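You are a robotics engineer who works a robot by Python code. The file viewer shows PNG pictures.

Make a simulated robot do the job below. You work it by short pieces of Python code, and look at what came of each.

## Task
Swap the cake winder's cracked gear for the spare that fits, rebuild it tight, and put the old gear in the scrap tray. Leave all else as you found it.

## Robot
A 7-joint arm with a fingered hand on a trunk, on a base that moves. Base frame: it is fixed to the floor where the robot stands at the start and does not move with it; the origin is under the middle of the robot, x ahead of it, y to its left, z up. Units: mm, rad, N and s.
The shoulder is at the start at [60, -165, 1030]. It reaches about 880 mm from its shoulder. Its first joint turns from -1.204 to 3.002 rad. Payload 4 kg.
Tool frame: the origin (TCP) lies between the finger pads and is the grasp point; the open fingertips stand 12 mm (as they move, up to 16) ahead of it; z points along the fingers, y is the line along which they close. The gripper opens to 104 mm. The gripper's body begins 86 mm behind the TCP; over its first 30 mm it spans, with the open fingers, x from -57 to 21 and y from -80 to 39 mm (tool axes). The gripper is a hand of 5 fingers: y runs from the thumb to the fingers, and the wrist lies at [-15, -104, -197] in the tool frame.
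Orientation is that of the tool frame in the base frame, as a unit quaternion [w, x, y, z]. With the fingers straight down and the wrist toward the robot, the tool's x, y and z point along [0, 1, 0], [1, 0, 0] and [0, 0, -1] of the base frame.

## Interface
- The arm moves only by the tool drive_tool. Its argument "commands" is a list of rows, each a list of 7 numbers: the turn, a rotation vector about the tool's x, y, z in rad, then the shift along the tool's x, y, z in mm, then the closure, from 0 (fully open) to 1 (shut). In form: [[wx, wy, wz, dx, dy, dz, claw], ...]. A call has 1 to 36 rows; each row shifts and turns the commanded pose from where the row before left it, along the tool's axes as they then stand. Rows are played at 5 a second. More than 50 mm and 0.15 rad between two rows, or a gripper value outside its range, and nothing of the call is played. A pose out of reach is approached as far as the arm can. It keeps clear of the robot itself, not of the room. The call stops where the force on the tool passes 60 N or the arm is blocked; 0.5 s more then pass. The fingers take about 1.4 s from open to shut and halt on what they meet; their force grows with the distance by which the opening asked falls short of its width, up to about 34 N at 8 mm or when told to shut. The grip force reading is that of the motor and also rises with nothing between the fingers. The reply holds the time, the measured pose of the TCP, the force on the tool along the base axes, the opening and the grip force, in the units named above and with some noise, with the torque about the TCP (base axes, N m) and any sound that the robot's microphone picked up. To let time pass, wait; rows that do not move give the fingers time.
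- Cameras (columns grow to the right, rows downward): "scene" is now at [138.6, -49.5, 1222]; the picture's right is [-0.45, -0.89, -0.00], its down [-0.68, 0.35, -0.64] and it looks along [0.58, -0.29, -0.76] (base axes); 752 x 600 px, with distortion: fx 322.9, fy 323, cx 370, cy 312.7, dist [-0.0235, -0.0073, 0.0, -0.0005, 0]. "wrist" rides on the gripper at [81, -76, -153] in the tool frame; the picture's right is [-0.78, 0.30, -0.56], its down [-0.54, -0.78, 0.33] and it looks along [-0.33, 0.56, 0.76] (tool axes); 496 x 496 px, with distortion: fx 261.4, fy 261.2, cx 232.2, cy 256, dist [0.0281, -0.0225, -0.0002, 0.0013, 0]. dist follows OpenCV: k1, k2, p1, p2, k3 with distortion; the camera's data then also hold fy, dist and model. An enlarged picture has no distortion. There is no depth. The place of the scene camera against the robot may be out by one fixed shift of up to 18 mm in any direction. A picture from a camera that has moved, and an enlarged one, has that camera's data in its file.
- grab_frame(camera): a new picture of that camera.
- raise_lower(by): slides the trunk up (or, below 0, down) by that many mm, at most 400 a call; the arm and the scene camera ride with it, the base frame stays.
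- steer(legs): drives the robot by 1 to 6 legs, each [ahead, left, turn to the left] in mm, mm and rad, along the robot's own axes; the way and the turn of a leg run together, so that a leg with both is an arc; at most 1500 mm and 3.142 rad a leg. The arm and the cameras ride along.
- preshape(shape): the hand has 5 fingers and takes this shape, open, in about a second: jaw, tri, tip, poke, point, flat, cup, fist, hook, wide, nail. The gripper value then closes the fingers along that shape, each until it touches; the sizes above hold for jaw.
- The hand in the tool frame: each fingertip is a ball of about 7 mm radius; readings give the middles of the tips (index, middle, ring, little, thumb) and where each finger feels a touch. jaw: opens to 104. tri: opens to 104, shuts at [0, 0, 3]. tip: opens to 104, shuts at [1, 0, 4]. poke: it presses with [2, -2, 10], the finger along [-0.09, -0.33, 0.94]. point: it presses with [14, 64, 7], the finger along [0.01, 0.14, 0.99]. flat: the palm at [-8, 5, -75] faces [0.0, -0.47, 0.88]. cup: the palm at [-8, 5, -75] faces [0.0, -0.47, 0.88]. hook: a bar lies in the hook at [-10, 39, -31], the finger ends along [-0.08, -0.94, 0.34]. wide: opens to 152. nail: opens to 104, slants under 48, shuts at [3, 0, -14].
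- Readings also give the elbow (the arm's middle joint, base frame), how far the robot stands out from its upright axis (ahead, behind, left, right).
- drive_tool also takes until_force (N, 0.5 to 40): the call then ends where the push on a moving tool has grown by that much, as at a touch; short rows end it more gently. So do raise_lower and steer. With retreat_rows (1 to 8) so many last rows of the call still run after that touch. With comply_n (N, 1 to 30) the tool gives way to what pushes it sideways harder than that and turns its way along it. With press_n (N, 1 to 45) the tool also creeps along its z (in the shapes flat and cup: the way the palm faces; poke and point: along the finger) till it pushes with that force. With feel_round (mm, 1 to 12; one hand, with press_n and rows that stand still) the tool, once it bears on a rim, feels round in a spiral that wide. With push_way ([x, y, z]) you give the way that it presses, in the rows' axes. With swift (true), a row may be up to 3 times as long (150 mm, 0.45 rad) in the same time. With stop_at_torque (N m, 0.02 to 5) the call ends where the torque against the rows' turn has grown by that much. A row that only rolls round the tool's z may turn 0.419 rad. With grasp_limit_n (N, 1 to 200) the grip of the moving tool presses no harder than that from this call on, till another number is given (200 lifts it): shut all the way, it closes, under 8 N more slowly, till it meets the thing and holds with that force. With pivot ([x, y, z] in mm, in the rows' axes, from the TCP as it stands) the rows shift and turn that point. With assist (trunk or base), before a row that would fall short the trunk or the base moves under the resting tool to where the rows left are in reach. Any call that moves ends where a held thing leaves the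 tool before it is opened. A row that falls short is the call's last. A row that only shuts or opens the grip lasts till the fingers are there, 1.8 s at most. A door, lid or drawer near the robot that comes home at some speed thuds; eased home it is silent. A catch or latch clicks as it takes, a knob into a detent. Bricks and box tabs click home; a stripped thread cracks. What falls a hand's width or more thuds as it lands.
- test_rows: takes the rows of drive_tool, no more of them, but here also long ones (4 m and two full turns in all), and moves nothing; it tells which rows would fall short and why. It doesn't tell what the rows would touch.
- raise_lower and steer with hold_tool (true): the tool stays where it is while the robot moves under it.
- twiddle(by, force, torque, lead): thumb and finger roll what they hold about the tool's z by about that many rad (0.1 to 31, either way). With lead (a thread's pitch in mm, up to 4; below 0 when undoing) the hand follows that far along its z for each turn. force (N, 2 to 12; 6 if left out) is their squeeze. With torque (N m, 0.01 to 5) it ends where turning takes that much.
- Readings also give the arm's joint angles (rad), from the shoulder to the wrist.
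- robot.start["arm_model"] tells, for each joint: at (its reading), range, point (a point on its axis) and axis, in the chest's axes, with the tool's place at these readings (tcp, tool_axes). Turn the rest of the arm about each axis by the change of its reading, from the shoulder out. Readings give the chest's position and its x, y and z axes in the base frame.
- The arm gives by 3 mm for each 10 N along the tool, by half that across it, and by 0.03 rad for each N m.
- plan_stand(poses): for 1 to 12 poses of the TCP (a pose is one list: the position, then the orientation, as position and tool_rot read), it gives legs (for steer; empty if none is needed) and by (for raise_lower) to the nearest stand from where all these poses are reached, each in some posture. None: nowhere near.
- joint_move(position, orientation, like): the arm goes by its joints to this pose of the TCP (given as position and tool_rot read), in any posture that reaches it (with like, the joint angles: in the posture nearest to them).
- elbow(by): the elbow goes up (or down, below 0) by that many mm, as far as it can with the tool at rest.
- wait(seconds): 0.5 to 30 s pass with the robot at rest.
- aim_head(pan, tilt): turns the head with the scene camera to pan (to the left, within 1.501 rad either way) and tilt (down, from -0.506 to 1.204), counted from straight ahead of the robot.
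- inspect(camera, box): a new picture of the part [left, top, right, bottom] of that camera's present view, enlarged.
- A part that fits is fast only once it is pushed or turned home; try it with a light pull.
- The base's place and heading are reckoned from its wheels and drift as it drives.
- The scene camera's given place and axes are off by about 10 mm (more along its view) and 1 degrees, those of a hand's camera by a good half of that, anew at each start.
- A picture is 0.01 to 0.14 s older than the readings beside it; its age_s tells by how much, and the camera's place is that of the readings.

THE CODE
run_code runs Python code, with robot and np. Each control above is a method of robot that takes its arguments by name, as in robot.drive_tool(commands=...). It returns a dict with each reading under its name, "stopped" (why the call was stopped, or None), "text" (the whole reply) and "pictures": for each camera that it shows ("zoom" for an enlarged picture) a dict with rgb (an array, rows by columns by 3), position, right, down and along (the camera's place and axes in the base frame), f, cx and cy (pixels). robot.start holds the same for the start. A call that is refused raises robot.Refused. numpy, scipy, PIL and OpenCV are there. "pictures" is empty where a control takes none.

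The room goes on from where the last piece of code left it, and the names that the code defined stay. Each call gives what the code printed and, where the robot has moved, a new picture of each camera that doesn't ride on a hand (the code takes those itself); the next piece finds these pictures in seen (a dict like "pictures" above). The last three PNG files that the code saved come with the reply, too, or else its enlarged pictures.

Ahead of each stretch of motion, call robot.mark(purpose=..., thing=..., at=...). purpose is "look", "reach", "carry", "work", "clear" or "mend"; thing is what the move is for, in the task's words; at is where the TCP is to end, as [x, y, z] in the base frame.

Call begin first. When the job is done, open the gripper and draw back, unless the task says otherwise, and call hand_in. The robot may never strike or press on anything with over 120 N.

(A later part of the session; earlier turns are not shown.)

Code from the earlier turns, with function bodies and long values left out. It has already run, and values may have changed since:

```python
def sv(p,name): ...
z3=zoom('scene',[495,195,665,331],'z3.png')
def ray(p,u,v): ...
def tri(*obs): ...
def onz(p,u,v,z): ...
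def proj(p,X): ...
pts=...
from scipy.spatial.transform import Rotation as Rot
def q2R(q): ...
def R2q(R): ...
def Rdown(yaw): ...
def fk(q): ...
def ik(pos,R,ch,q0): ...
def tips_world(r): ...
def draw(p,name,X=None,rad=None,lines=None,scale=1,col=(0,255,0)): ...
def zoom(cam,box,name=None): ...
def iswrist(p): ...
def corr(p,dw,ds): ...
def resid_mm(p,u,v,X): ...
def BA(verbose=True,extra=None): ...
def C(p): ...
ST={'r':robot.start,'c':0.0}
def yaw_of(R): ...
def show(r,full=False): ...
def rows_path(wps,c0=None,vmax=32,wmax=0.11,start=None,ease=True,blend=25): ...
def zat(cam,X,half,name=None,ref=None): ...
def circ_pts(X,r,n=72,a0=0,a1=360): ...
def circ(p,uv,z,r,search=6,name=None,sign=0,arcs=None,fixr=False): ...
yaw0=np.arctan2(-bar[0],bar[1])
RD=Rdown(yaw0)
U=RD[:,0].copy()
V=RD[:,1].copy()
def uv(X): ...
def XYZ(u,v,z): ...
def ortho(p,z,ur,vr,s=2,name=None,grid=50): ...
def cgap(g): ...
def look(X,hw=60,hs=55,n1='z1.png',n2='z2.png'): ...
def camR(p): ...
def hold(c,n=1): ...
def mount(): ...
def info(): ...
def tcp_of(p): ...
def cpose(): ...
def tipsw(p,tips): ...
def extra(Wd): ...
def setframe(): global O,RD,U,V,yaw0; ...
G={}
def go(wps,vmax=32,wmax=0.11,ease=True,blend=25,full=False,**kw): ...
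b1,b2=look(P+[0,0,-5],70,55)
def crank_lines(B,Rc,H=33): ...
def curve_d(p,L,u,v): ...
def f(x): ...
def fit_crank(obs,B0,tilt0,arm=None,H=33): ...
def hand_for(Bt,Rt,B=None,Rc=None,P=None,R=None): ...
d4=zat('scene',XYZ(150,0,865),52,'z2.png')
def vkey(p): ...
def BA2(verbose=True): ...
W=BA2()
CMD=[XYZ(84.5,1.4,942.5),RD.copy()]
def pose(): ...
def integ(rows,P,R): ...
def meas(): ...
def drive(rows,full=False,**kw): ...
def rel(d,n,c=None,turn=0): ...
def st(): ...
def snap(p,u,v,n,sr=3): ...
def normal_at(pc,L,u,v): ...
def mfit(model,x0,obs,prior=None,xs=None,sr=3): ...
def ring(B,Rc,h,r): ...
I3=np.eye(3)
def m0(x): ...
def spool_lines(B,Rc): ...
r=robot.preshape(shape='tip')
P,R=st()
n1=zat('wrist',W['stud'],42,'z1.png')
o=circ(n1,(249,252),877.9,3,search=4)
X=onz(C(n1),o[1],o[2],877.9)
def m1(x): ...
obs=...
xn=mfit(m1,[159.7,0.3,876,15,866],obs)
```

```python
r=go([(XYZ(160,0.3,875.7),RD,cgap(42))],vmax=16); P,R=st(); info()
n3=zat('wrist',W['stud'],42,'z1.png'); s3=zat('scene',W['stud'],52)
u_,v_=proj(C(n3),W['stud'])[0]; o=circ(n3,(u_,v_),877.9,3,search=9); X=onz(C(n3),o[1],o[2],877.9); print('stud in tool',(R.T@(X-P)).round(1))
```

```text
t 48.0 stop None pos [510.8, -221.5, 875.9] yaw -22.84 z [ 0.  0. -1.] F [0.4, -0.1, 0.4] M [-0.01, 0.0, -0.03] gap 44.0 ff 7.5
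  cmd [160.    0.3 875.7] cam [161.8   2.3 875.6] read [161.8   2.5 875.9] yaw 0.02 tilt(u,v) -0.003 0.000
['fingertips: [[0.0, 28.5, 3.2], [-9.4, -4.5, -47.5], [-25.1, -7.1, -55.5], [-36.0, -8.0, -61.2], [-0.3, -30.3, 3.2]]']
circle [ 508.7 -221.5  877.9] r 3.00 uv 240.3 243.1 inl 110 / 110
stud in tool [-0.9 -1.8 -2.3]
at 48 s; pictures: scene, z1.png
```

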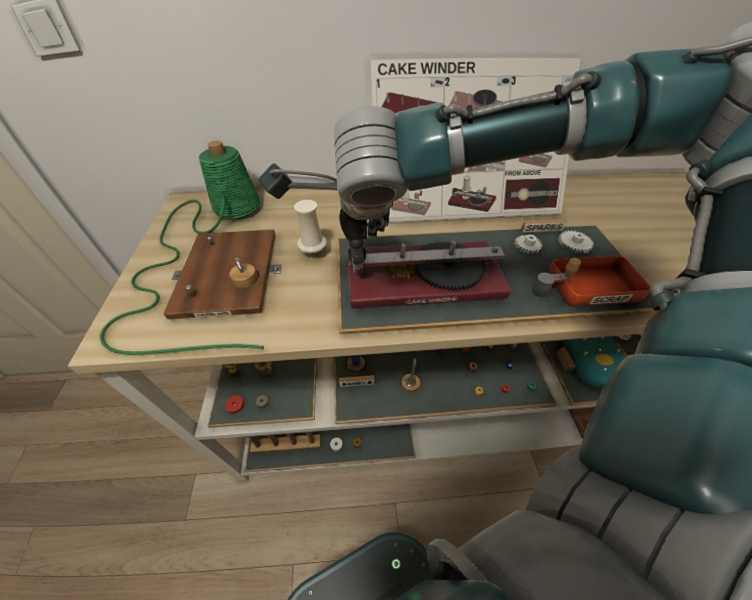

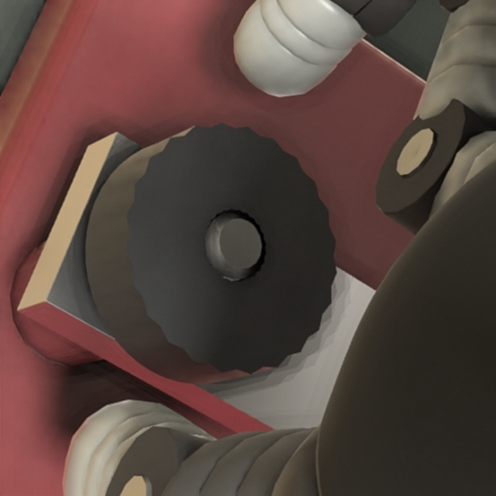

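```python
robot.mark(purpose='work',thing='thumb nut',at=(CMD[0]+[0,0,12]).round(0).tolist())
r=robot.twiddle(by=-6.28,force=10,lead=-1.5); ST['r']=r; print(r['text']); P,R=st()
n4=zat('wrist',W['stud'],50,'z1.png'); s4=zat('scene',W['stud'],52,'z2.png')
```

```text
time_s: 74.7
position: [508.8, -221.0, 878.3]
tool_rot: [0.0, -0.555, 0.832, 0.001]
contact_force: [-0.9, -0.2, -0.7]
mean force: [0.59, 0.07, 0.02]
moment: [0.01, 0.0, 0.01]
finger_gap: 27.1
finger_force: 0.0
shape: tip
fingertips: [[0.0, 22.4, 3.8], [-9.3, -4.1, -48.5], [-25.1, -7.1, -55.5], [-36.0, -8.0, -61.2], [-0.9, -22.8, 3.1]]
joint angles: [-1.154, 2.461, 0.979, 1.269, 2.459, -1.808, -2.283]
elbow: [313.6, -363.1, 1130.1]
trunk travel left (down, up): [-525.0, 385.0]
robot x, y, heading: [-2.0, -1.4, -0.001]
stands out: [671.0, 240.0, 240.0, 447.0]
chest position: [3.7, -2.9, 1029.1]
chest axes: [[1.0, 0.0001, -0.0029], [0.0, 1.0, 0.0028], [0.0029, -0.0028, 1.0]]
head pan, tilt: [-0.469, 0.867]
fingers rolled: -6.283
strokes: 3
  cmd [160.    0.3 875.7] cam [161.3   1.1 877.7] read [161.5   0.4 878.3] yaw 180.26 tilt(u,v) 0.005 -0.000
at 75 s; pictures: scene, z1.png, z2.png
```

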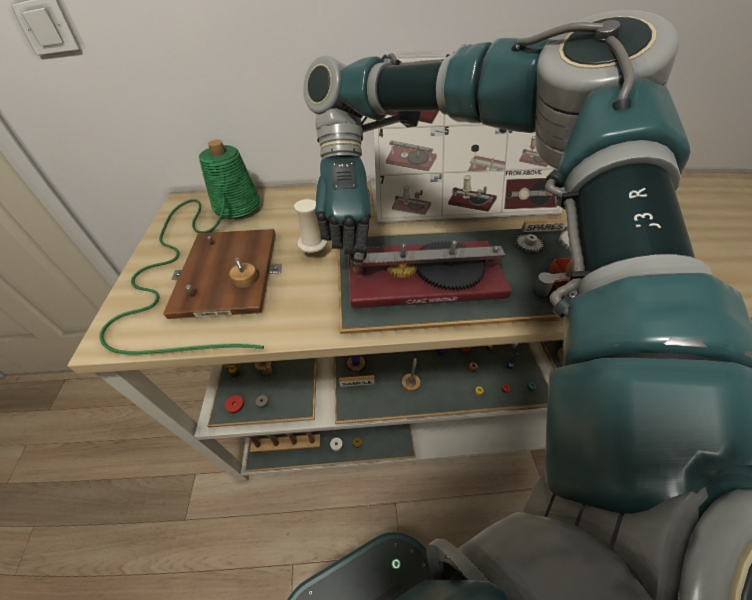

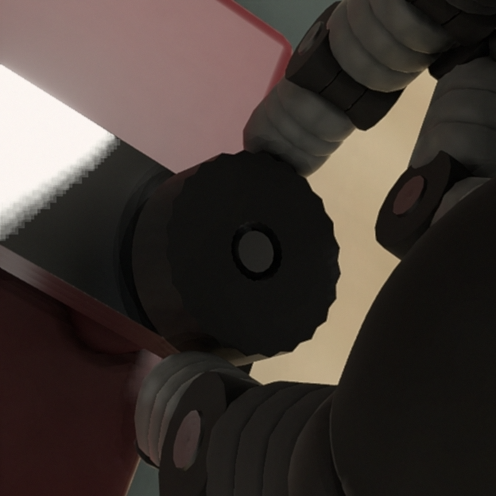

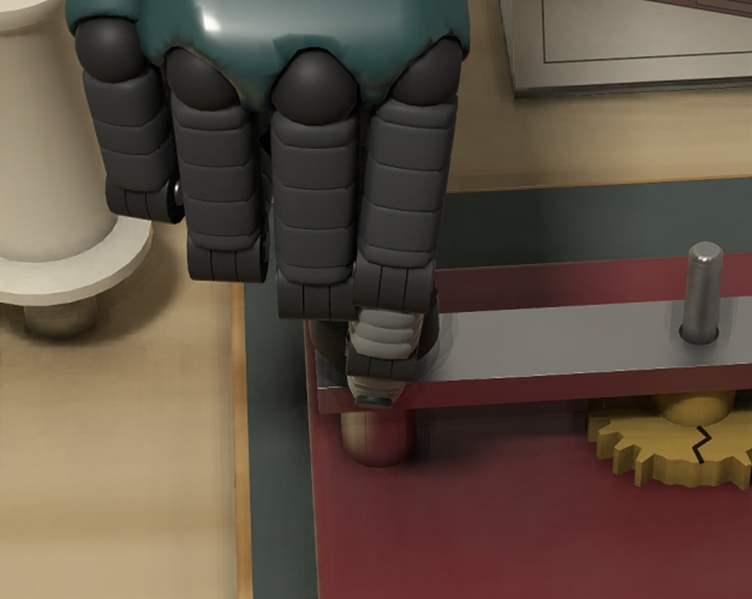

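```python
n5=zat('wrist',W['stud'],42)
def bright(p,g=2.2):
    q=dict(p); q.pop('_s',None); q['rgb']=(255*(p['rgb']/255.)**(1/g)).astype(np.uint8); return q
n5b=bright(n5); 
u_,v_=proj(C(n5),W['stud'])[0]; print(u_,v_)
draw(C(n5b),'z1.png',lines=m1(xn)+[circ_pts(W['stud'],3)],scale=1.5)
draw(n5b,'z2.png')
draw(C(bright(s4,1.6)),'z3.png',lines=m1(xn),scale=1.5)
```

```text
246.07190002147456 246.80926059967055
at 75 s; pictures: z1.png, z2.png, z3.png
```

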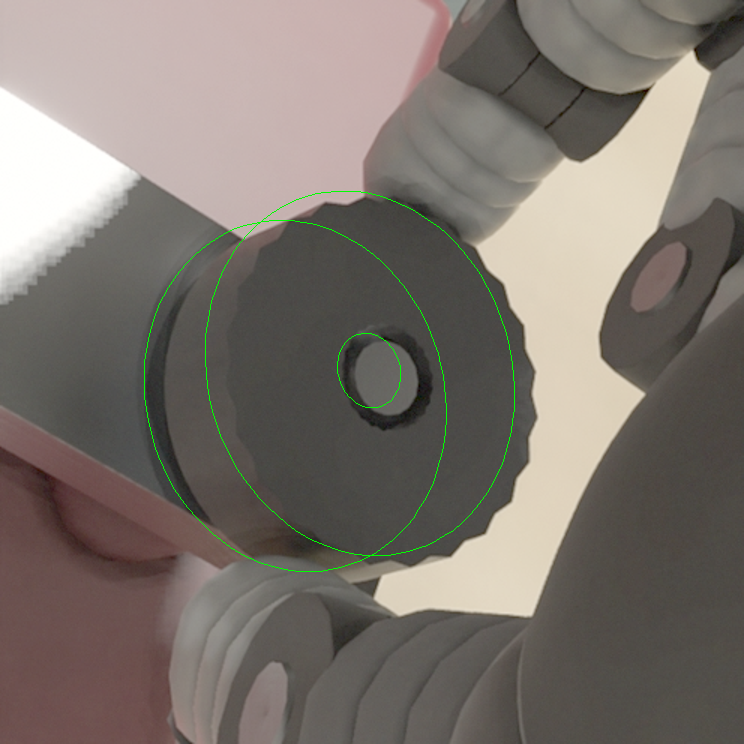

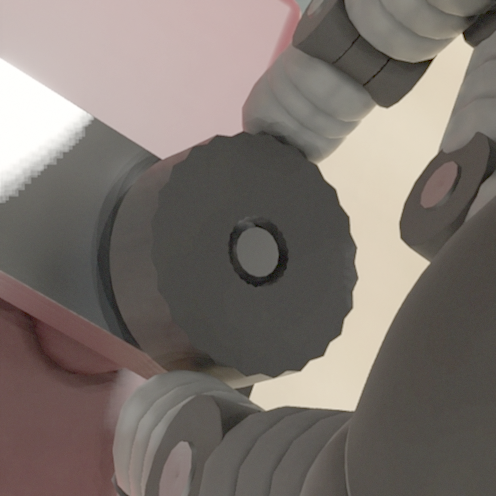

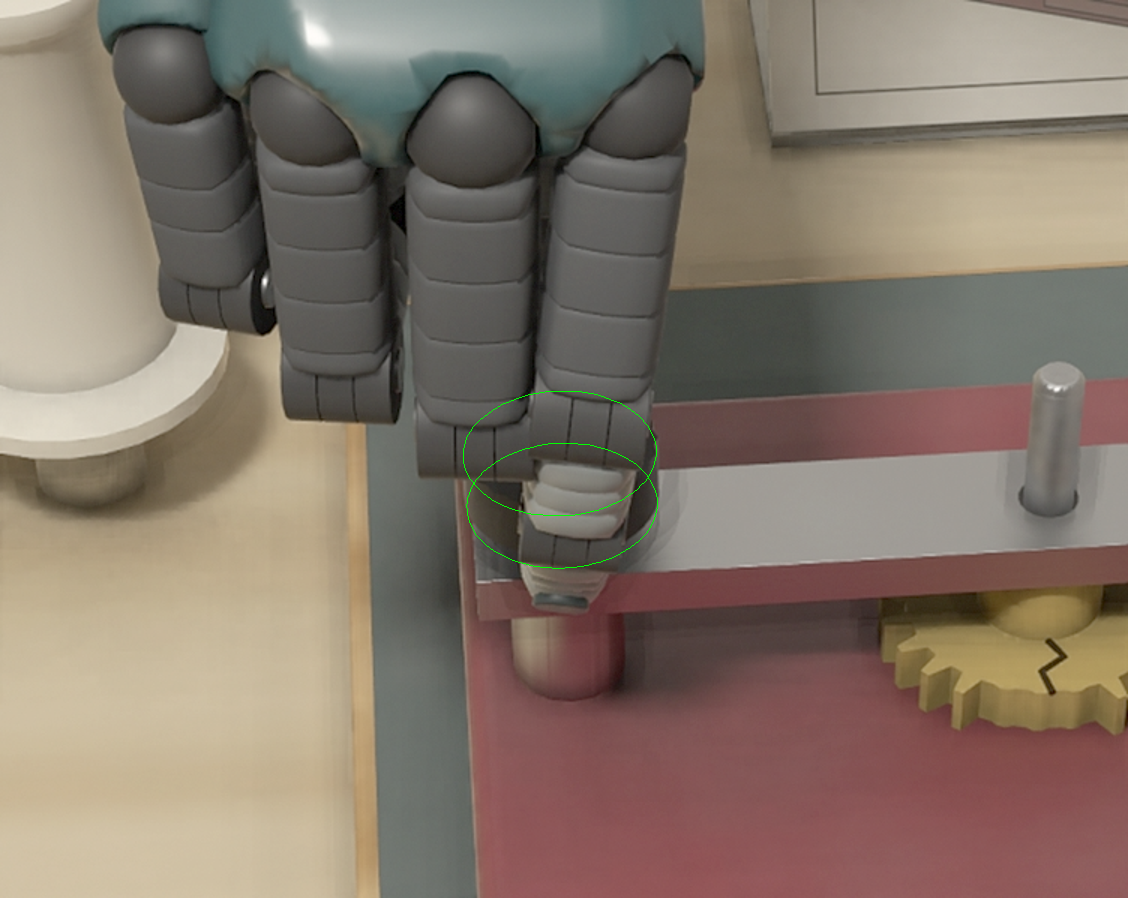

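```python
def nut_height(p,us,un,arcs=None):
    o=circ(p,us,877.9,3,search=4); S=onz(C(p),o[1],o[2],877.9)
    o2=circ(p,un,877.9,14.8,search=8,arcs=arcs); oo,d=ray(C(p),o2[1],o2[2])
    t=((S-oo)[:2]@d[:2])/(d[:2]@d[:2]); X=oo+t*d
    print('nut top z %.2f'%X[2],'miss',(X-S)[:2].round(2),'stud',uv(S)); return o
nut_height(bright(n3,1.6),(240,243),(233,248))
nut_height(n1,(247,252),(241,256))
o=nut_height(n5b,(257,251),(254,255))
```

```text
circle [ 508.7 -221.5  877.9] r 3.00 uv 240.5 242.9 inl 103 / 103
circle [ 508.5 -220.8  877.9] r 14.54 uv 235.2 244.4 inl 107 / 110
nut top z 876.75 miss [0.03 0.01] stud [161.    0.5 877.9]
circle [ 507.8 -222.5  877.9] r 3.00 uv 247.3 251.7 inl 120 / 120
circle [ 507.6 -221.9  877.9] r 14.54 uv 243.6 252.7 inl 116 / 117
nut top z 876.80 miss [0.06 0.02] stud [159.7   0.1 877.9]
circle [ 508.4 -221.   877.9] r 3.01 uv 257.3 251.5 inl 120 / 120
circle [ 508.2 -220.9  877.9] r 14.69 uv 257.7 249.9 inl 92 / 92
nut top z 878.13 miss [-0.17 -0.07] stud [161.3   0.1 877.9]
at 75 s; pictures: none, as the robot has not moved
```

```python
import time
t0=time.time()
r=robot.twiddle(by=-18.85,force=8,lead=-1.3); ST['r']=r; print(r['text']); P,R=st()
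print(time.time()-t0)
n6=zat('wrist',W['stud']+[0,0,3],45); draw(bright(n6,1.6),'z1.png'); s4=zat('scene',W['stud'],52,'z2.png')
```

```text
time_s: 143.6
position: [507.8, -220.4, 880.2]
tool_rot: [-0.004, 0.757, -0.654, -0.017]
contact_force: [0.6, -0.2, -0.9]
mean force: [0.3, -0.18, -0.27]
moment: [0.03, -0.02, 0.03]
finger_gap: 31.8
finger_force: 0.0
shape: tip
fingertips: [[0.6, 23.1, 4.2], [-9.3, -4.1, -48.5], [-25.1, -7.1, -55.5], [-36.0, -8.0, -61.2], [-0.9, -22.8, 3.1]]
joint angles: [-1.155, 2.55, 0.99, 1.281, 2.288, -1.963, -2.724]
elbow: [331.2, -342.8, 1134.4]
trunk travel left (down, up): [-523.0, 387.0]
robot x, y, heading: [-2.0, -1.4, -0.001]
stands out: [677.0, 240.0, 240.0, 424.0]
chest position: [3.7, -3.1, 1028.3]
chest axes: [[1.0, 0.0, -0.003], [0.0, 1.0, 0.0026], [0.003, -0.0026, 1.0]]
head pan, tilt: [-0.469, 0.867]
fingers rolled: -9.948
strokes: 7
  cmd [160.    0.3 875.7] cam [160.5  -0.3 879.5] read [161.6  -0.7 880.2] yaw -148.77 tilt(u,v) 0.017 -0.033
94.73337602615356
at 144 s; pictures: scene, z1.png, z2.png
```

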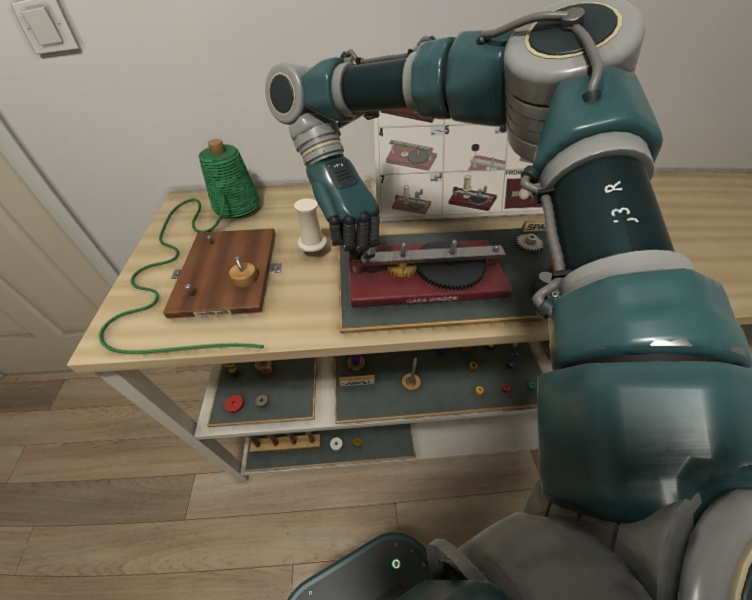

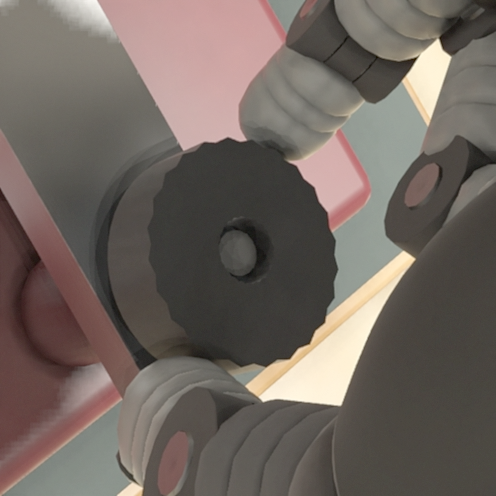

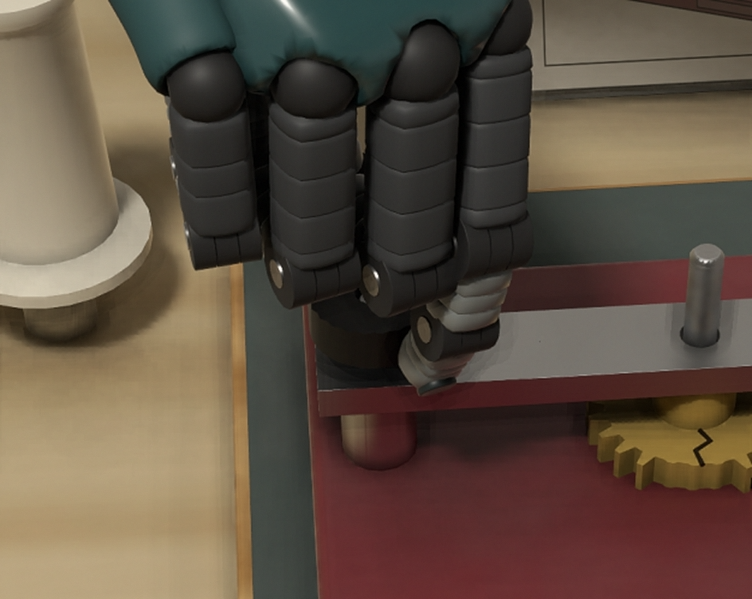

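```python
print(r['stopped'])
n6=zat('wrist',W['stud']+[0,0,3],42)
def nut_height2(p,zg):
    pb=bright(p,1.6); S=W['stud']
    un=proj(C(p),[S[0],S[1],zg])[0]
    o2=circ(pb,un,zg,14.6,search=12); X=onz(C(p),o2[1],o2[2],zg); return X
print(uv(nut_height2(n6,880.2)))
nut_height(bright(n6,1.6),(243,252),(246,252))
for rows in ([[0,0,0,0,0,0,0.6]],[[0,0,0,0,0,-300,0.6]],[[0,0,0,300,0,0,0.6]],[[0,0,0,0,0,-1500,0.6]]):
    t=robot.test_rows(commands=rows); print(t.keys(),t['text'])
```

```text
None
circle [ 507.9 -222.3  880.2] r 14.57 uv 246.1 249.4 inl 105 / 114
[159.9   0.1 880.2]
circle [ 507.3 -221.6  877.9] r 3.11 uv 241.9 252.8 inl 42 / 42
circle [ 506.5 -221.3  877.9] r 14.77 uv 246.3 249.3 inl 97 / 100
nut top z 879.03 miss [-0.14 -0.18] stud [160.3  -0.7 877.9]
dict_keys(['stopped', 'text', 'every row is in reach', 'fingertips at the last pose, as now bent (base frame)', 'pictures']) every row is in reach
fingertips at the last pose, as now bent (base frame): [[485.0, -224.0, 875.0], [512.0, -212.0, 927.0], [512.0, -196.0, 936.0], [512.0, -185.0, 942.0], [531.0, -217.0, 876.0]]
dict_keys(['stopped', 'text', 'would fall short', 'fingertips at the last pose, as now bent (base frame)', 'pictures']) would fall short: row 1 (row 1: joint 2, 6 at its end (1 is at the shoulder); short by 264.0 mm and 0.0 rad; the last pose is in reach with the trunk moved by 200.0 mm; with assist the robot looks for a place from which the rows are in reach)
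fingertips at the last pose, as now bent (base frame): [[491.0, -232.0, 1175.0], [517.0, -220.0, 1227.0], [518.0, -204.0, 1235.0], [518.0, -193.0, 1242.0], [537.0, -225.0, 1175.0]]
dict_keys(['stopped', 'text', 'would fall short', 'fingertips at the last pose, as now bent (base frame)', 'pictures']) would fall short: row 1 (row 1: joint 1, 6, 7 at its end (1 is at the shoulder); short by 197.0 mm and 0.0 rad; no clear posture reaches the last pose from here; it does with the base 100.0 mm ahead and 0.0 to the left; it does with the tool turned by [0.07, -0.524, -0.017] rad about the base axes; with assist the robot looks for a place from which the rows are in reach)
fingertips at the last pose, as now bent (base frame): [[528.0, -520.0, 867.0], [555.0, -509.0, 918.0], [556.0, -493.0, 927.0], [555.0, -482.0, 933.0], [574.0, -514.0, 867.0]]
dict_keys(['stopped', 'text', 'would fall short', 'fingertips at the last pose, as now bent (base frame)', 'pictures']) would fall short: row 1 (row 1: joint 2, 6 at its end (1 is at the shoulder); short by 1464.0 mm and 0.0 rad; no clear posture reaches the last pose from here; with assist the robot looks for a place from which the rows are in reach)
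fingertips at the last pose, as now bent (base frame): [[515.0, -263.0, 2375.0], [541.0, -252.0, 2426.0], [542.0, -236.0, 2435.0], [541.0, -225.0, 2441.0], [560.0, -257.0, 2375.0]]
at 144 s; pictures: scene, 204_zoom.png
```

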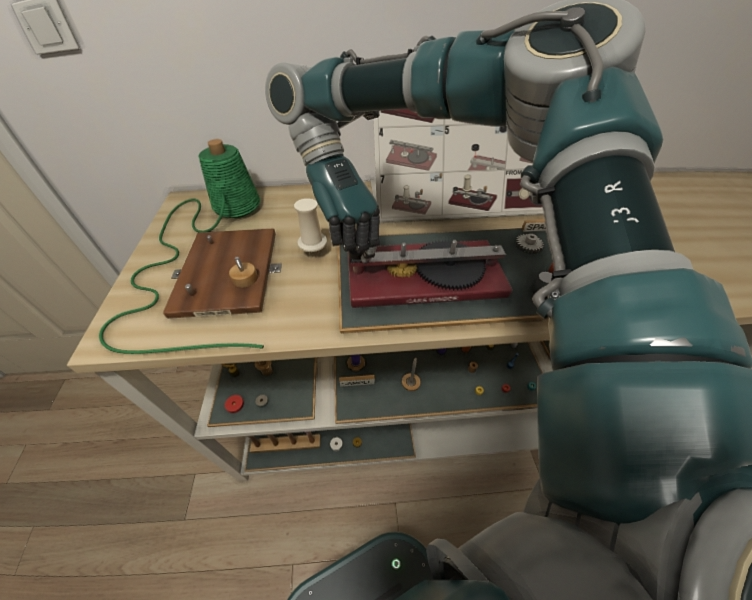

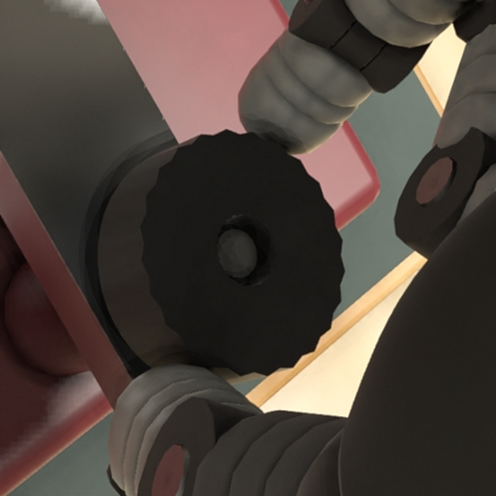

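```python
KT='fingertips at the last pose, as now bent (base frame)'
def cmd_pose():
    c=ST['c']; tt=lambda rows: np.array(robot.test_rows(commands=rows)[KT],float).mean(0)
    a=tt([[0,0,0,0,0,0,c]]); 
    z=-(tt([[0,0,0,0,0,-1500,c]])-a)/1500; y=(tt([[0,0,0,0,1500,0,c]])-a)/1500
    R=np.stack([np.cross(y,z),y,z],1); U_,_,Vt=np.linalg.svd(R); R=U_@Vt
    P=a-R@np.array(ST['r']['fingertips']).mean(0)
    return P,R
t0=time.time(); Pc,Rcm=cmd_pose(); print(time.time()-t0, uv(Pc),np.degrees(yaw_of(Rcm)-yaw0),Rcm[:,2]@U,Rcm[:,2]@V)
CMD[0],CMD[1]=Pc,Rcm; ST['c']=cgap(34)
def RY(deg): return Rdown(yaw0+np.radians(deg))
def roll_rows(ang,c,step=0.3):
    n=int(np.ceil(abs(ang)/step))+1; w_=np.ones(n); w_[0]=w_[-1]=0.5
    return [[0,0,float(a),0,0,0,float(c)] for a in w_/w_.sum()*ang]
def one_row(P1,R1,c,start=None):
    P0,R0=start or pose(); return [[float(a) for a in np.r_[Rot.from_matrix(R0.T@R1).as_rotvec(),R0.T@(np.array(P1)-P0),c]]]
rows=hold(cgap(46))+one_row(XYZ(160,0.3,879.3),RY(204),cgap(46))+roll_rows(np.radians(204+90),cgap(46))
print(len(rows),robot.test_rows(commands=rows)['text'])
for back in (210,240):
    print(robot.test_rows(commands=rows+roll_rows(-np.radians(back),1.0,0.4))['text'])
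```

```text
1.7724111080169678 [161.7  -0.4 879.3] -148.77606097660725 0.016823158765372926 -0.028343576472104313
21 every row is in reach
fingertips at the last pose, as now bent (base frame): [[499.0, -243.0, 875.0], [501.0, -215.0, 927.0], [488.0, -206.0, 935.0], [478.0, -201.0, 941.0], [517.0, -201.0, 876.0]]
every row is in reach
fingertips at the last pose, as now bent (base frame): [[505.0, -199.0, 875.0], [518.0, -225.0, 927.0], [534.0, -226.0, 935.0], [545.0, -226.0, 941.0], [511.0, -245.0, 876.0]]
every row is in reach
fingertips at the last pose, as now bent (base frame): [[494.0, -204.0, 875.0], [518.0, -220.0, 927.0], [532.0, -213.0, 935.0], [542.0, -207.0, 941.0], [522.0, -241.0, 876.0]]
at 144 s; pictures: scene
```

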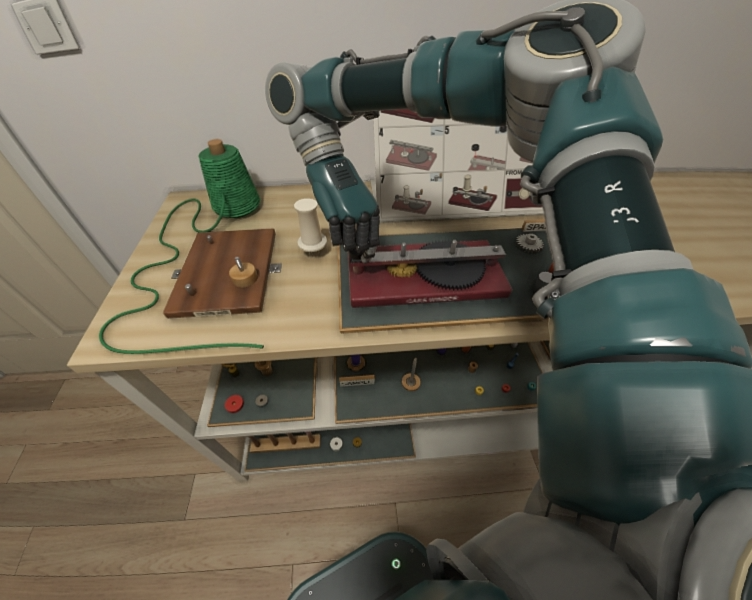

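```python
CMD[0]=XYZ(160.3,-0.1,879.5)
rows=hold(cgap(46))+one_row(XYZ(159.7,0.3,879.3),RY(204),cgap(46))+roll_rows(np.radians(204+85),cgap(46))
r=drive(rows); P,R=st(); info()
def nutcheck(zg,name='z1.png'):
    p=zat('wrist',W['stud']+[0,0,zg-877.9],42); pb=bright(p,1.5); P,R=tcp_of(p)
    S=W['stud']; un=proj(C(p),[S[0],S[1],zg])[0]
    o2=circ(pb,un,zg,14.6,search=16); X=onz(C(p),o2[1],o2[2],zg)
    print('  nut',uv(X),'in tool',(R.T@(X-P)).round(1))
    if name: draw(C(pb),name,lines=[circ_pts(X,14.6)])
    return p,X
n7,X=nutcheck(880.2)
```

```text
t 148.9 stop None pos [507.3, -220.8, 880.0] yaw -108.19 z [ 0. -0. -1.] F [0.1, -0.4, -0.1] M [-0.01, 0.0, -0.01] gap 45.5 ff 0.0
  cmd [159.7   0.3 879.3] cam [161.8  -0.6 879.9] read [161.1  -1.  880. ] yaw -85.14 tilt(u,v) -0.002 -0.002
['fingertips: [[-0.4, 29.9, 4.0], [-9.3, -4.1, -48.5], [-25.1, -7.1, -55.5], [-36.0, -8.0, -61.2], [0.0, -31.0, 3.2]]']
circle [ 508.5 -221.   880.2] r 14.64 uv 246.0 258.2 inl 112 / 117
  nut [161.4   0.2 880.2] in tool [ 0.7  0.5 -0.3]
at 149 s; pictures: scene, z1.png
```

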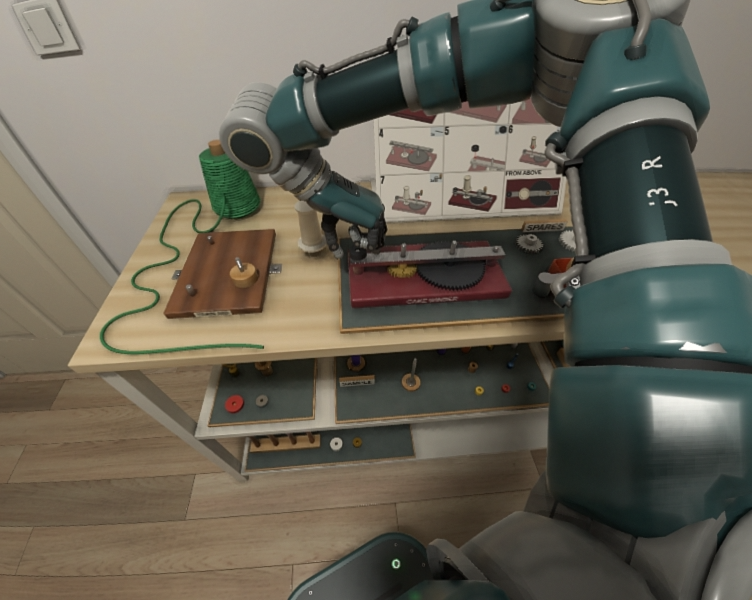

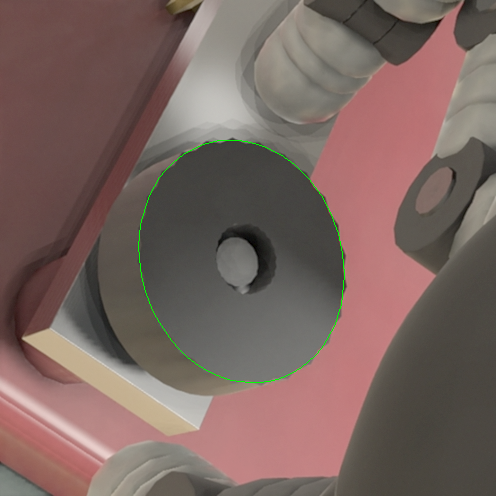

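```python
def turn_rows(ang,dz,c=1.0,step=0.149):
    n=int(np.ceil(abs(ang)/step))+1; w_=np.ones(n); w_[0]=w_[-1]=0.5; w_/=w_.sum()
    return [[0,0,float(ang*a),0,0,float(dz*a),float(c)] for a in w_]
A=np.radians(220)
r=drive(hold(1.0)+turn_rows(-A,-0.85)+hold(1.0,2),grasp_limit_n=8); P,R=st(); info()
n8,X=nutcheck(881.0)
```

```text
t 156.0 stop None pos [507.7, -220.5, 880.3] yaw 112.26 z [-0.002  0.002 -1.   ] F [-1.7, 1.5, 1.5] M [0.02, 0.02, 0.01] gap 22.7 ff 7.9
  cmd [159.7   0.3 880.1] cam [160.3   0.6 879.5] read [161.5  -0.8 880.3] yaw 135.07 tilt(u,v) 0.004 -0.001
['mean force: [-0.93, 1.98, 1.11]', 'fingertips: [[-0.4, 17.3, 5.3], [-8.2, -1.7, -58.8], [-25.4, -3.8, -66.2], [-36.9, -5.6, -71.0], [-0.9, -21.0, 2.1]]', 'touch: [[0.1, 13.0, 4.2], -, -, -, [-0.9, -13.9, 2.0]]']
circle [ 508.9 -223.   881. ] r 14.56 uv 251.8 258.3 inl 92 / 107
  nut [159.7   1.3 881. ] in tool [-0.  -1.  -1.5]
at 156 s; pictures: scene, z1.png
```

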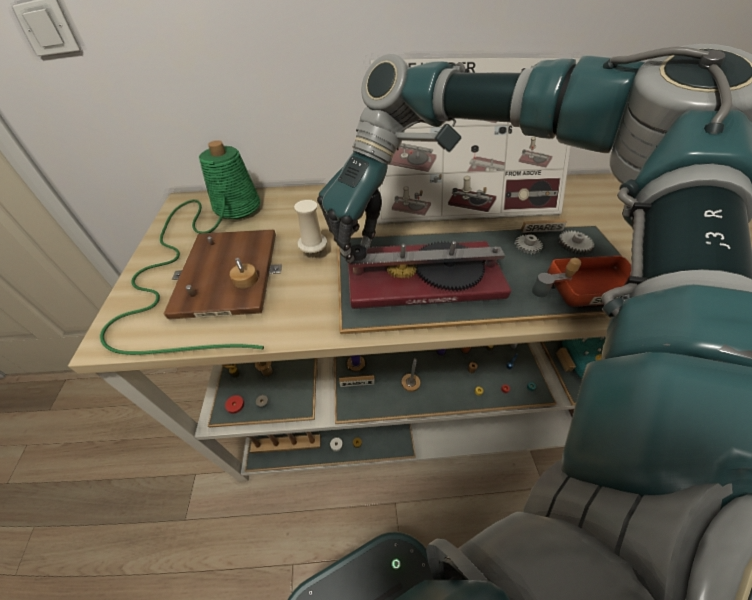

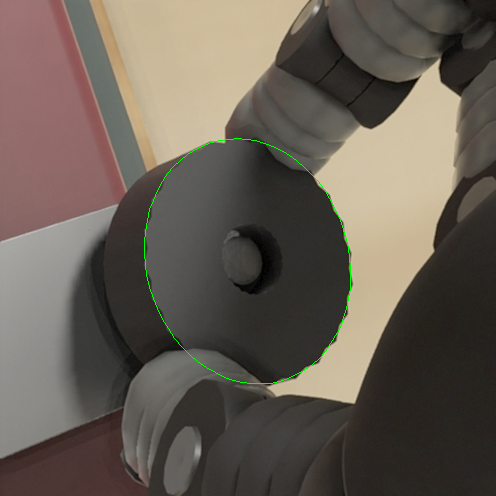

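```python
def meanF(r):
    return np.array(r.get('mean force',r['contact_force']),float)
r=drive(rel([0,0,2.5],1)+hold(1.0,3)); P,R=st(); info()
n8,X=nutcheck(881.0)
s5=zat('scene',W['stud'],52); draw(C(bright(s5,1.5)),'z2.png',lines=[circ_pts(XYZ(159.7,0.2,881),14.7),circ_pts(XYZ(159.7,0.2,871),14.7)],scale=1.5)
```

```text
t 156.8 stop None pos [507.1, -221.1, 881.3] yaw 112.01 z [ 0.002  0.    -1.   ] F [-1.8, 1.4, -0.3] M [0.02, 0.03, -0.02] gap 22.3 ff 7.3
  cmd [159.7   0.3 882.6] cam [160.6   0.9 882.8] read [160.7  -1.1 881.3] yaw 135.03 tilt(u,v) 0.002 -0.002
['mean force: [-1.03, 2.3, -0.34]', 'fingertips: [[-0.4, 17.3, 5.3], [-8.2, -1.7, -58.8], [-25.4, -3.8, -66.2], [-36.9, -5.6, -71.0], [-0.9, -21.0, 2.1]]', 'touch: [[-0.1, 13.1, 3.7], -, -, -, [-0.6, -14.5, 2.5]]']
circle [ 509.9 -221.   881. ] r 14.86 uv 267.5 251.1 inl 86 / 107
  nut [161.9   1.4 881. ] in tool [-1.3  0.5  1.8]
at 157 s; pictures: scene, z1.png, z2.png
```

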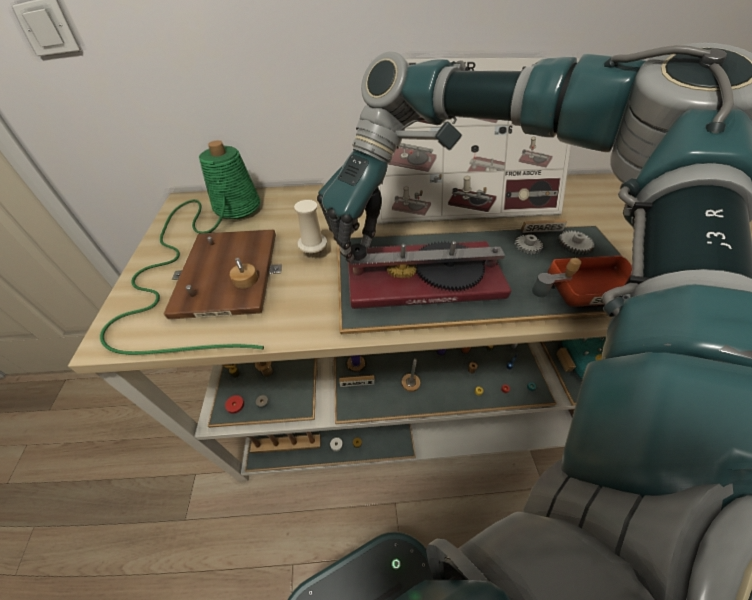

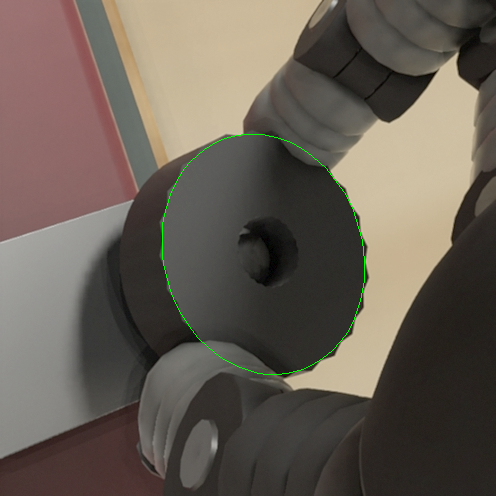

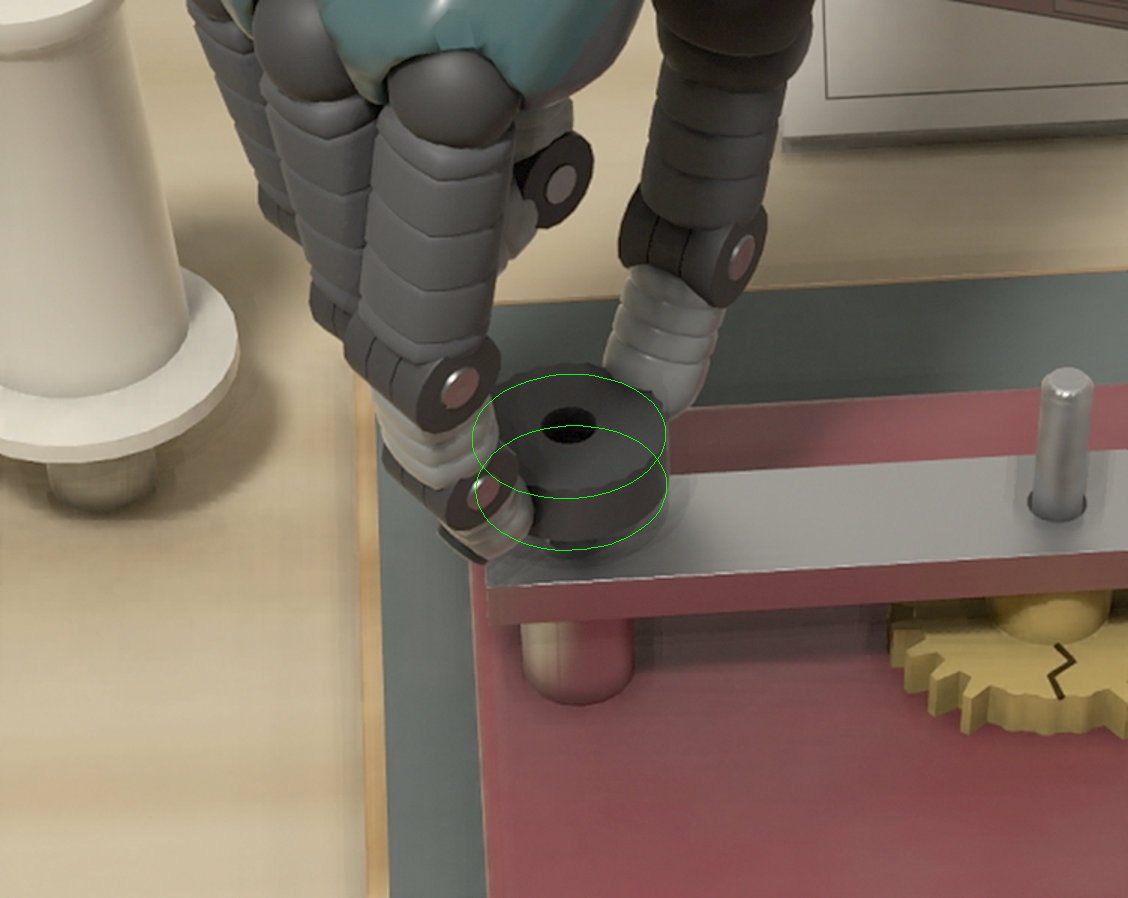

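```python
r=drive(rel([0,0,20],4),until_force=6); st(); info()
assert not r['stopped']
robot.mark(purpose='carry',thing='thumb nut',at=XYZ(235,-45,816).round(0).tolist())
r=go([(XYZ(215,-35,900),RY(25),1.0),(XYZ(235,-45,860),RD,1.0),(XYZ(235,-45,823),RD,1.0)],vmax=24,wmax=0.135,blend=20); P,R=st(); info()
p1=zat('wrist',P,50,'z1.png'); p2=zat('scene',P,55,'z2.png'); p3=zat('scene',W['stud'],52,'z3.png')
```

```text
t 158.0 stop None pos [507.7, -221.3, 899.5] yaw 112.01 z [ 0.002  0.    -1.   ] F [-0.6, -0.4, -0.8] M [0.0, -0.01, -0.01] gap 22.8 ff 7.5
  cmd [159.7   0.3 902.6] cam [160.1   2.1 901.3] read [160.8  -0.5 899.5] yaw 134.92 tilt(u,v) 0.003 -0.001
['fingertips: [[0.2, 16.9, 3.9], [-8.2, -1.7, -58.8], [-25.4, -3.8, -66.2], [-36.9, -5.6, -71.0], [-1.0, -22.4, 2.8]]', 'touch: [[0.3, 12.5, 3.6], -, -, -, [-1.4, -15.5, 1.8]]']
t 162.6 stop None pos [494.3, -134.5, 824.0] yaw -22.84 z [ 0.  0. -1.] F [-0.3, -0.4, 0.1] M [-0.02, -0.02, 0.04] gap 21.5 ff 8.3
  cmd [235. -45. 823.] cam [236.1 -46.7 822.5] read [235.5 -46.6 824. ] yaw 0.11 tilt(u,v) -0.001 -0.000
['fingertips: [[0.4, 16.7, 4.6], [-8.2, -1.7, -58.8], [-25.4, -3.8, -66.2], [-36.9, -5.6, -71.0], [-1.0, -21.9, 2.6]]', 'touch: [[0.8, 12.1, 4.4], -, -, -, [-0.6, -16.0, 3.3]]']
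at 163 s; pictures: scene, z1.png, z2.png, z3.png
```

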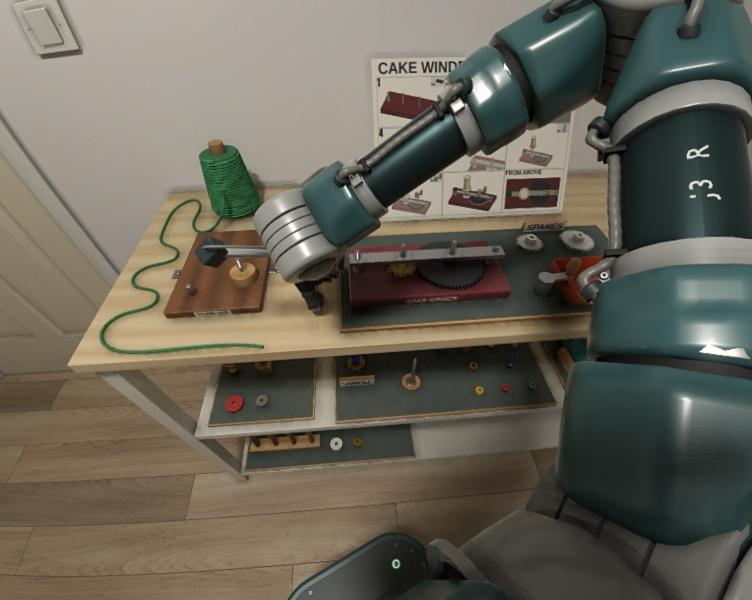

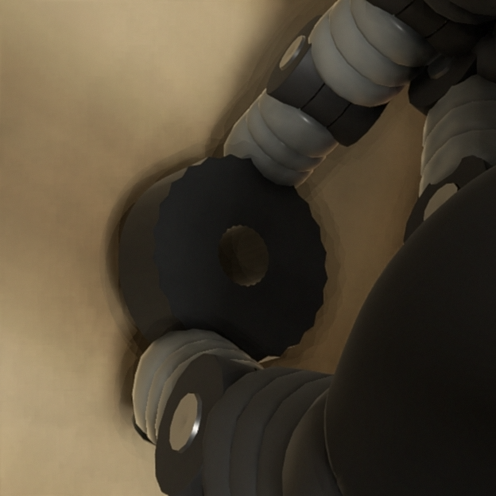

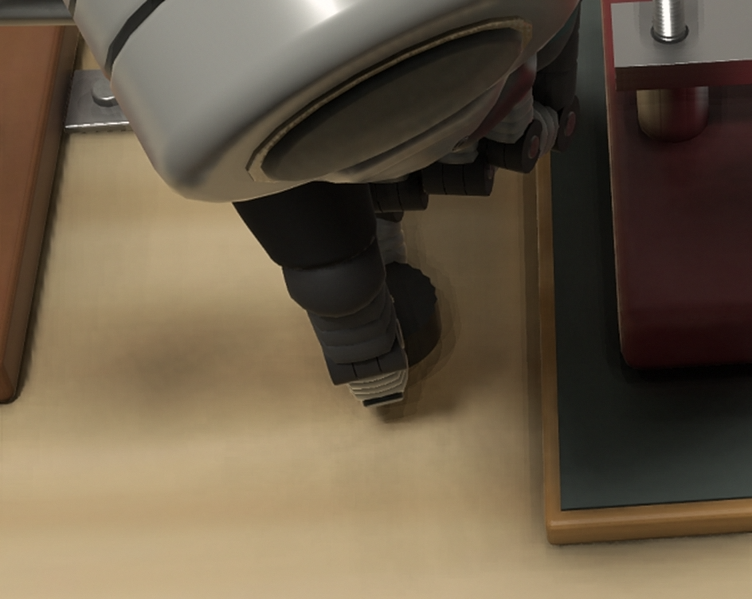

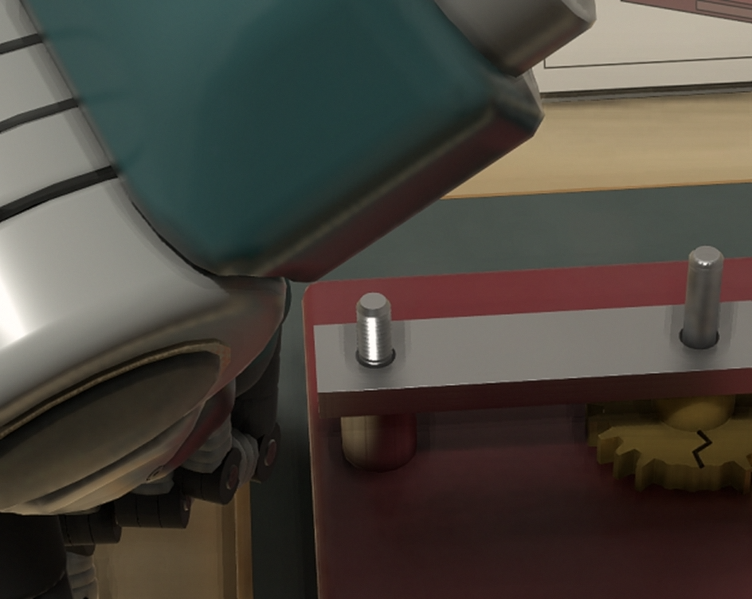

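```python
r=drive(rel([0,0,-14],7),until_force=1.5); P,R=st(); info()
G['nut_park']=pose()
robot.mark(purpose='clear',thing='thumb nut',at=(CMD[0]+[0,0,80]).round(0).tolist())
r=drive(hold(0.70)+hold(cgap(44))); P,R=st()
p1=zat('wrist',P,50); draw(bright(p1,1.5),'z1.png'); p2=zat('scene',P,55,'z2.png')
```

```text
t 164.2 stop stopped in row 6: the force on the tool changed by as much as was asked; the commanded pose now lies on the row's line, as far along as the tool got pos [495.6, -134.1, 815.5] yaw -22.84 z [ 0.  0. -1.] F [0.5, 0.0, 0.5] M [-0.02, -0.02, -0.02] gap 21.5 ff 8.3
  cmd [235.  -45.  815.7] cam [235.8 -45.1 815.8] read [236.4 -45.6 815.5] yaw 0.23 tilt(u,v) -0.002 -0.000
['fingertips: [[0.4, 16.7, 4.6], [-8.2, -1.7, -58.8], [-25.4, -3.8, -66.2], [-36.9, -5.6, -71.0], [-1.0, -21.9, 2.6]]', 'touch: [[1.1, 12.3, 5.3], -, -, -, [0.3, -16.3, 2.7]]', "stopped in row 6: the force on the tool changed by as much as was asked; the commanded pose now lies on the row's line, as far along as the tool got"]
t 166.0 stop None pos [495.6, -134.0, 815.3] yaw -22.84 z [ 0.  0. -1.] F [0.0, -0.1, 1.0] M [0.01, 0.01, -0.01] gap 43.7 ff 0.1
  cmd [235.  -45.  815.7] cam [235.9 -45.  815.6] read [236.5 -45.6 815.3] yaw 0.23 tilt(u,v) -0.002 -0.000
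at 166 s; pictures: scene, z1.png, z2.png
```

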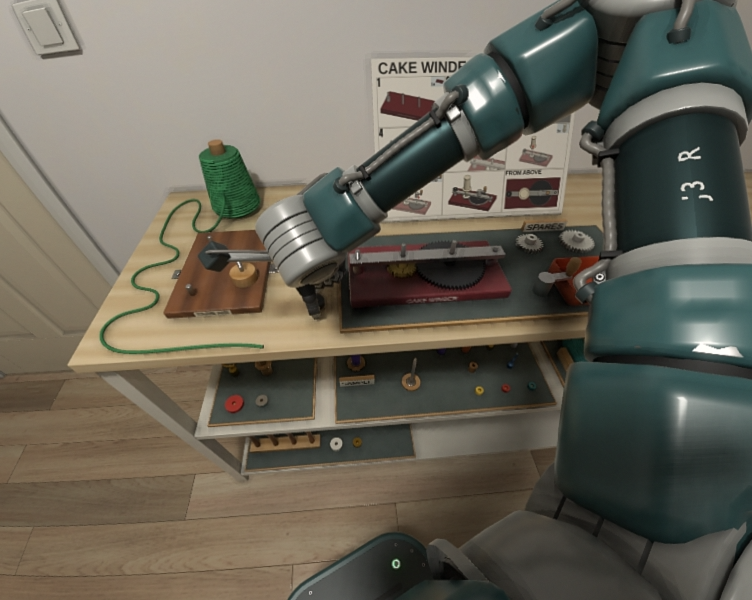

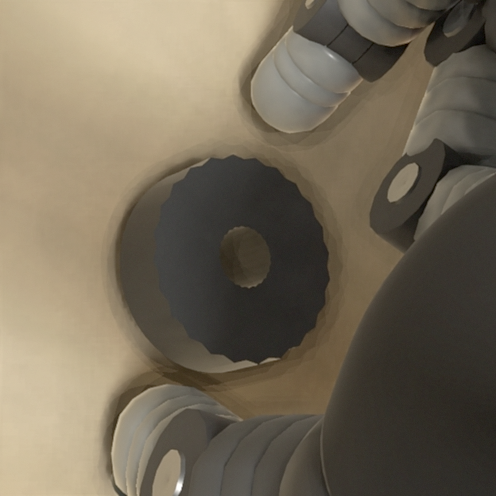

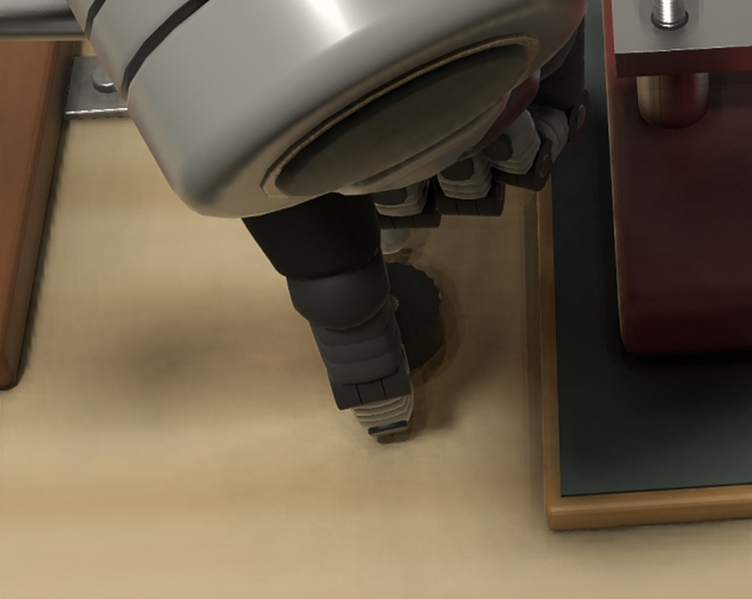

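```python
Pb,Rb=tcp_of(b1)
X,res=tri((C(b1),215,383),(C(b2),435,340)); print('thumb IP disk',(Rb.T@(X-Pb)).round(1),res)
X,res=tri((C(b1),277,62),(C(b2),289,177)); print('index DIP disk',(Rb.T@(X-Pb)).round(1),res)
X,res=tri((C(b1),345,2),(C(b2),309,87)); print('index PIP disk',(Rb.T@(X-Pb)).round(1),res)
# thumb nail end
o_,d_=ray(C(b2),428,400); t=((Pb-o_)@Rb[:,0])/(d_@Rb[:,0]); print('nail',(Rb.T@(o_+t*d_-Pb)).round(1))
print('sheet foot',uv(onz(C(d4),476,60,801.5)),uv(onz(C(z3),285,99,801.5)))
print('mat back',uv(onz(C(d4),400,155,809.5)),uv(onz(C(z3),60,167,809.5)),uv(onz(C(z3),400,146,809.5)))
```

```text
thumb IP disk [  6.7 -33.4 -15.9] [0.5 0.5]
index DIP disk [15.4 31.9 -9.8] [0.4 0.4]
index PIP disk [ 20.6  30.3 -40. ] [0.6 0.6]
nail [ -0.  -34.2   4.7]
sheet foot [109.2 185.  801.5] [-315.8  185.1  801.5]
mat back [136.3 129.3 809.5] [-167.4  126.2  809.5] [-345.   127.6  809.5]
at 166 s; pictures: none, as the robot has not moved
```

```python
robot.mark(purpose='reach',thing='bridge',at=XYZ(42,1,862.5).round(0).tolist())
r=go([(XYZ(235,-45,912),RD,cgap(60)),(XYZ(42,1,912),RD,cgap(100)),(XYZ(42,1,900),RD,cgap(100))],vmax=30,blend=28)
r=robot.preshape(shape='tri'); ST['r']=r; ST['c']=0.0; show(r); info(); P,R=st()
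e0=robot.grab_frame(camera='wrist')['pictures']['wrist']; sv(e0,'z3.png')
e1=zat('wrist',XYZ(84,0,865),55,'z1.png'); e2=zat('wrist',XYZ(10,0,865),55,'z2.png')
```

```text
t 169.1 stop None pos [462.5, -329.0, 899.1] yaw -22.84 z [ 0.  0. -1.] F [0.5, 0.0, -0.7] M [0.01, 0.03, -0.02] gap 100.9 ff 0.0
t 170.0 stop None pos [462.5, -328.8, 899.3] yaw -22.84 z [ 0.  0. -1.] F [0.1, -0.8, -1.3] M [-0.02, 0.03, 0.01] gap 99.8 ff 0.0
['fingertips: [[8.4, 57.7, 3.0], [-8.3, 53.3, 3.9], [-24.7, -7.1, -55.5], [-35.8, -7.7, -60.9], [0.3, -58.7, 2.3]]']
  cmd [ 42.   1. 900.] cam [ 43.6   0.7 898.4] read [ 44.2  -0.2 899.3] yaw 0.21 tilt(u,v) -0.001 0.000
at 170 s; pictures: scene, z3.png, z1.png, z2.png
```

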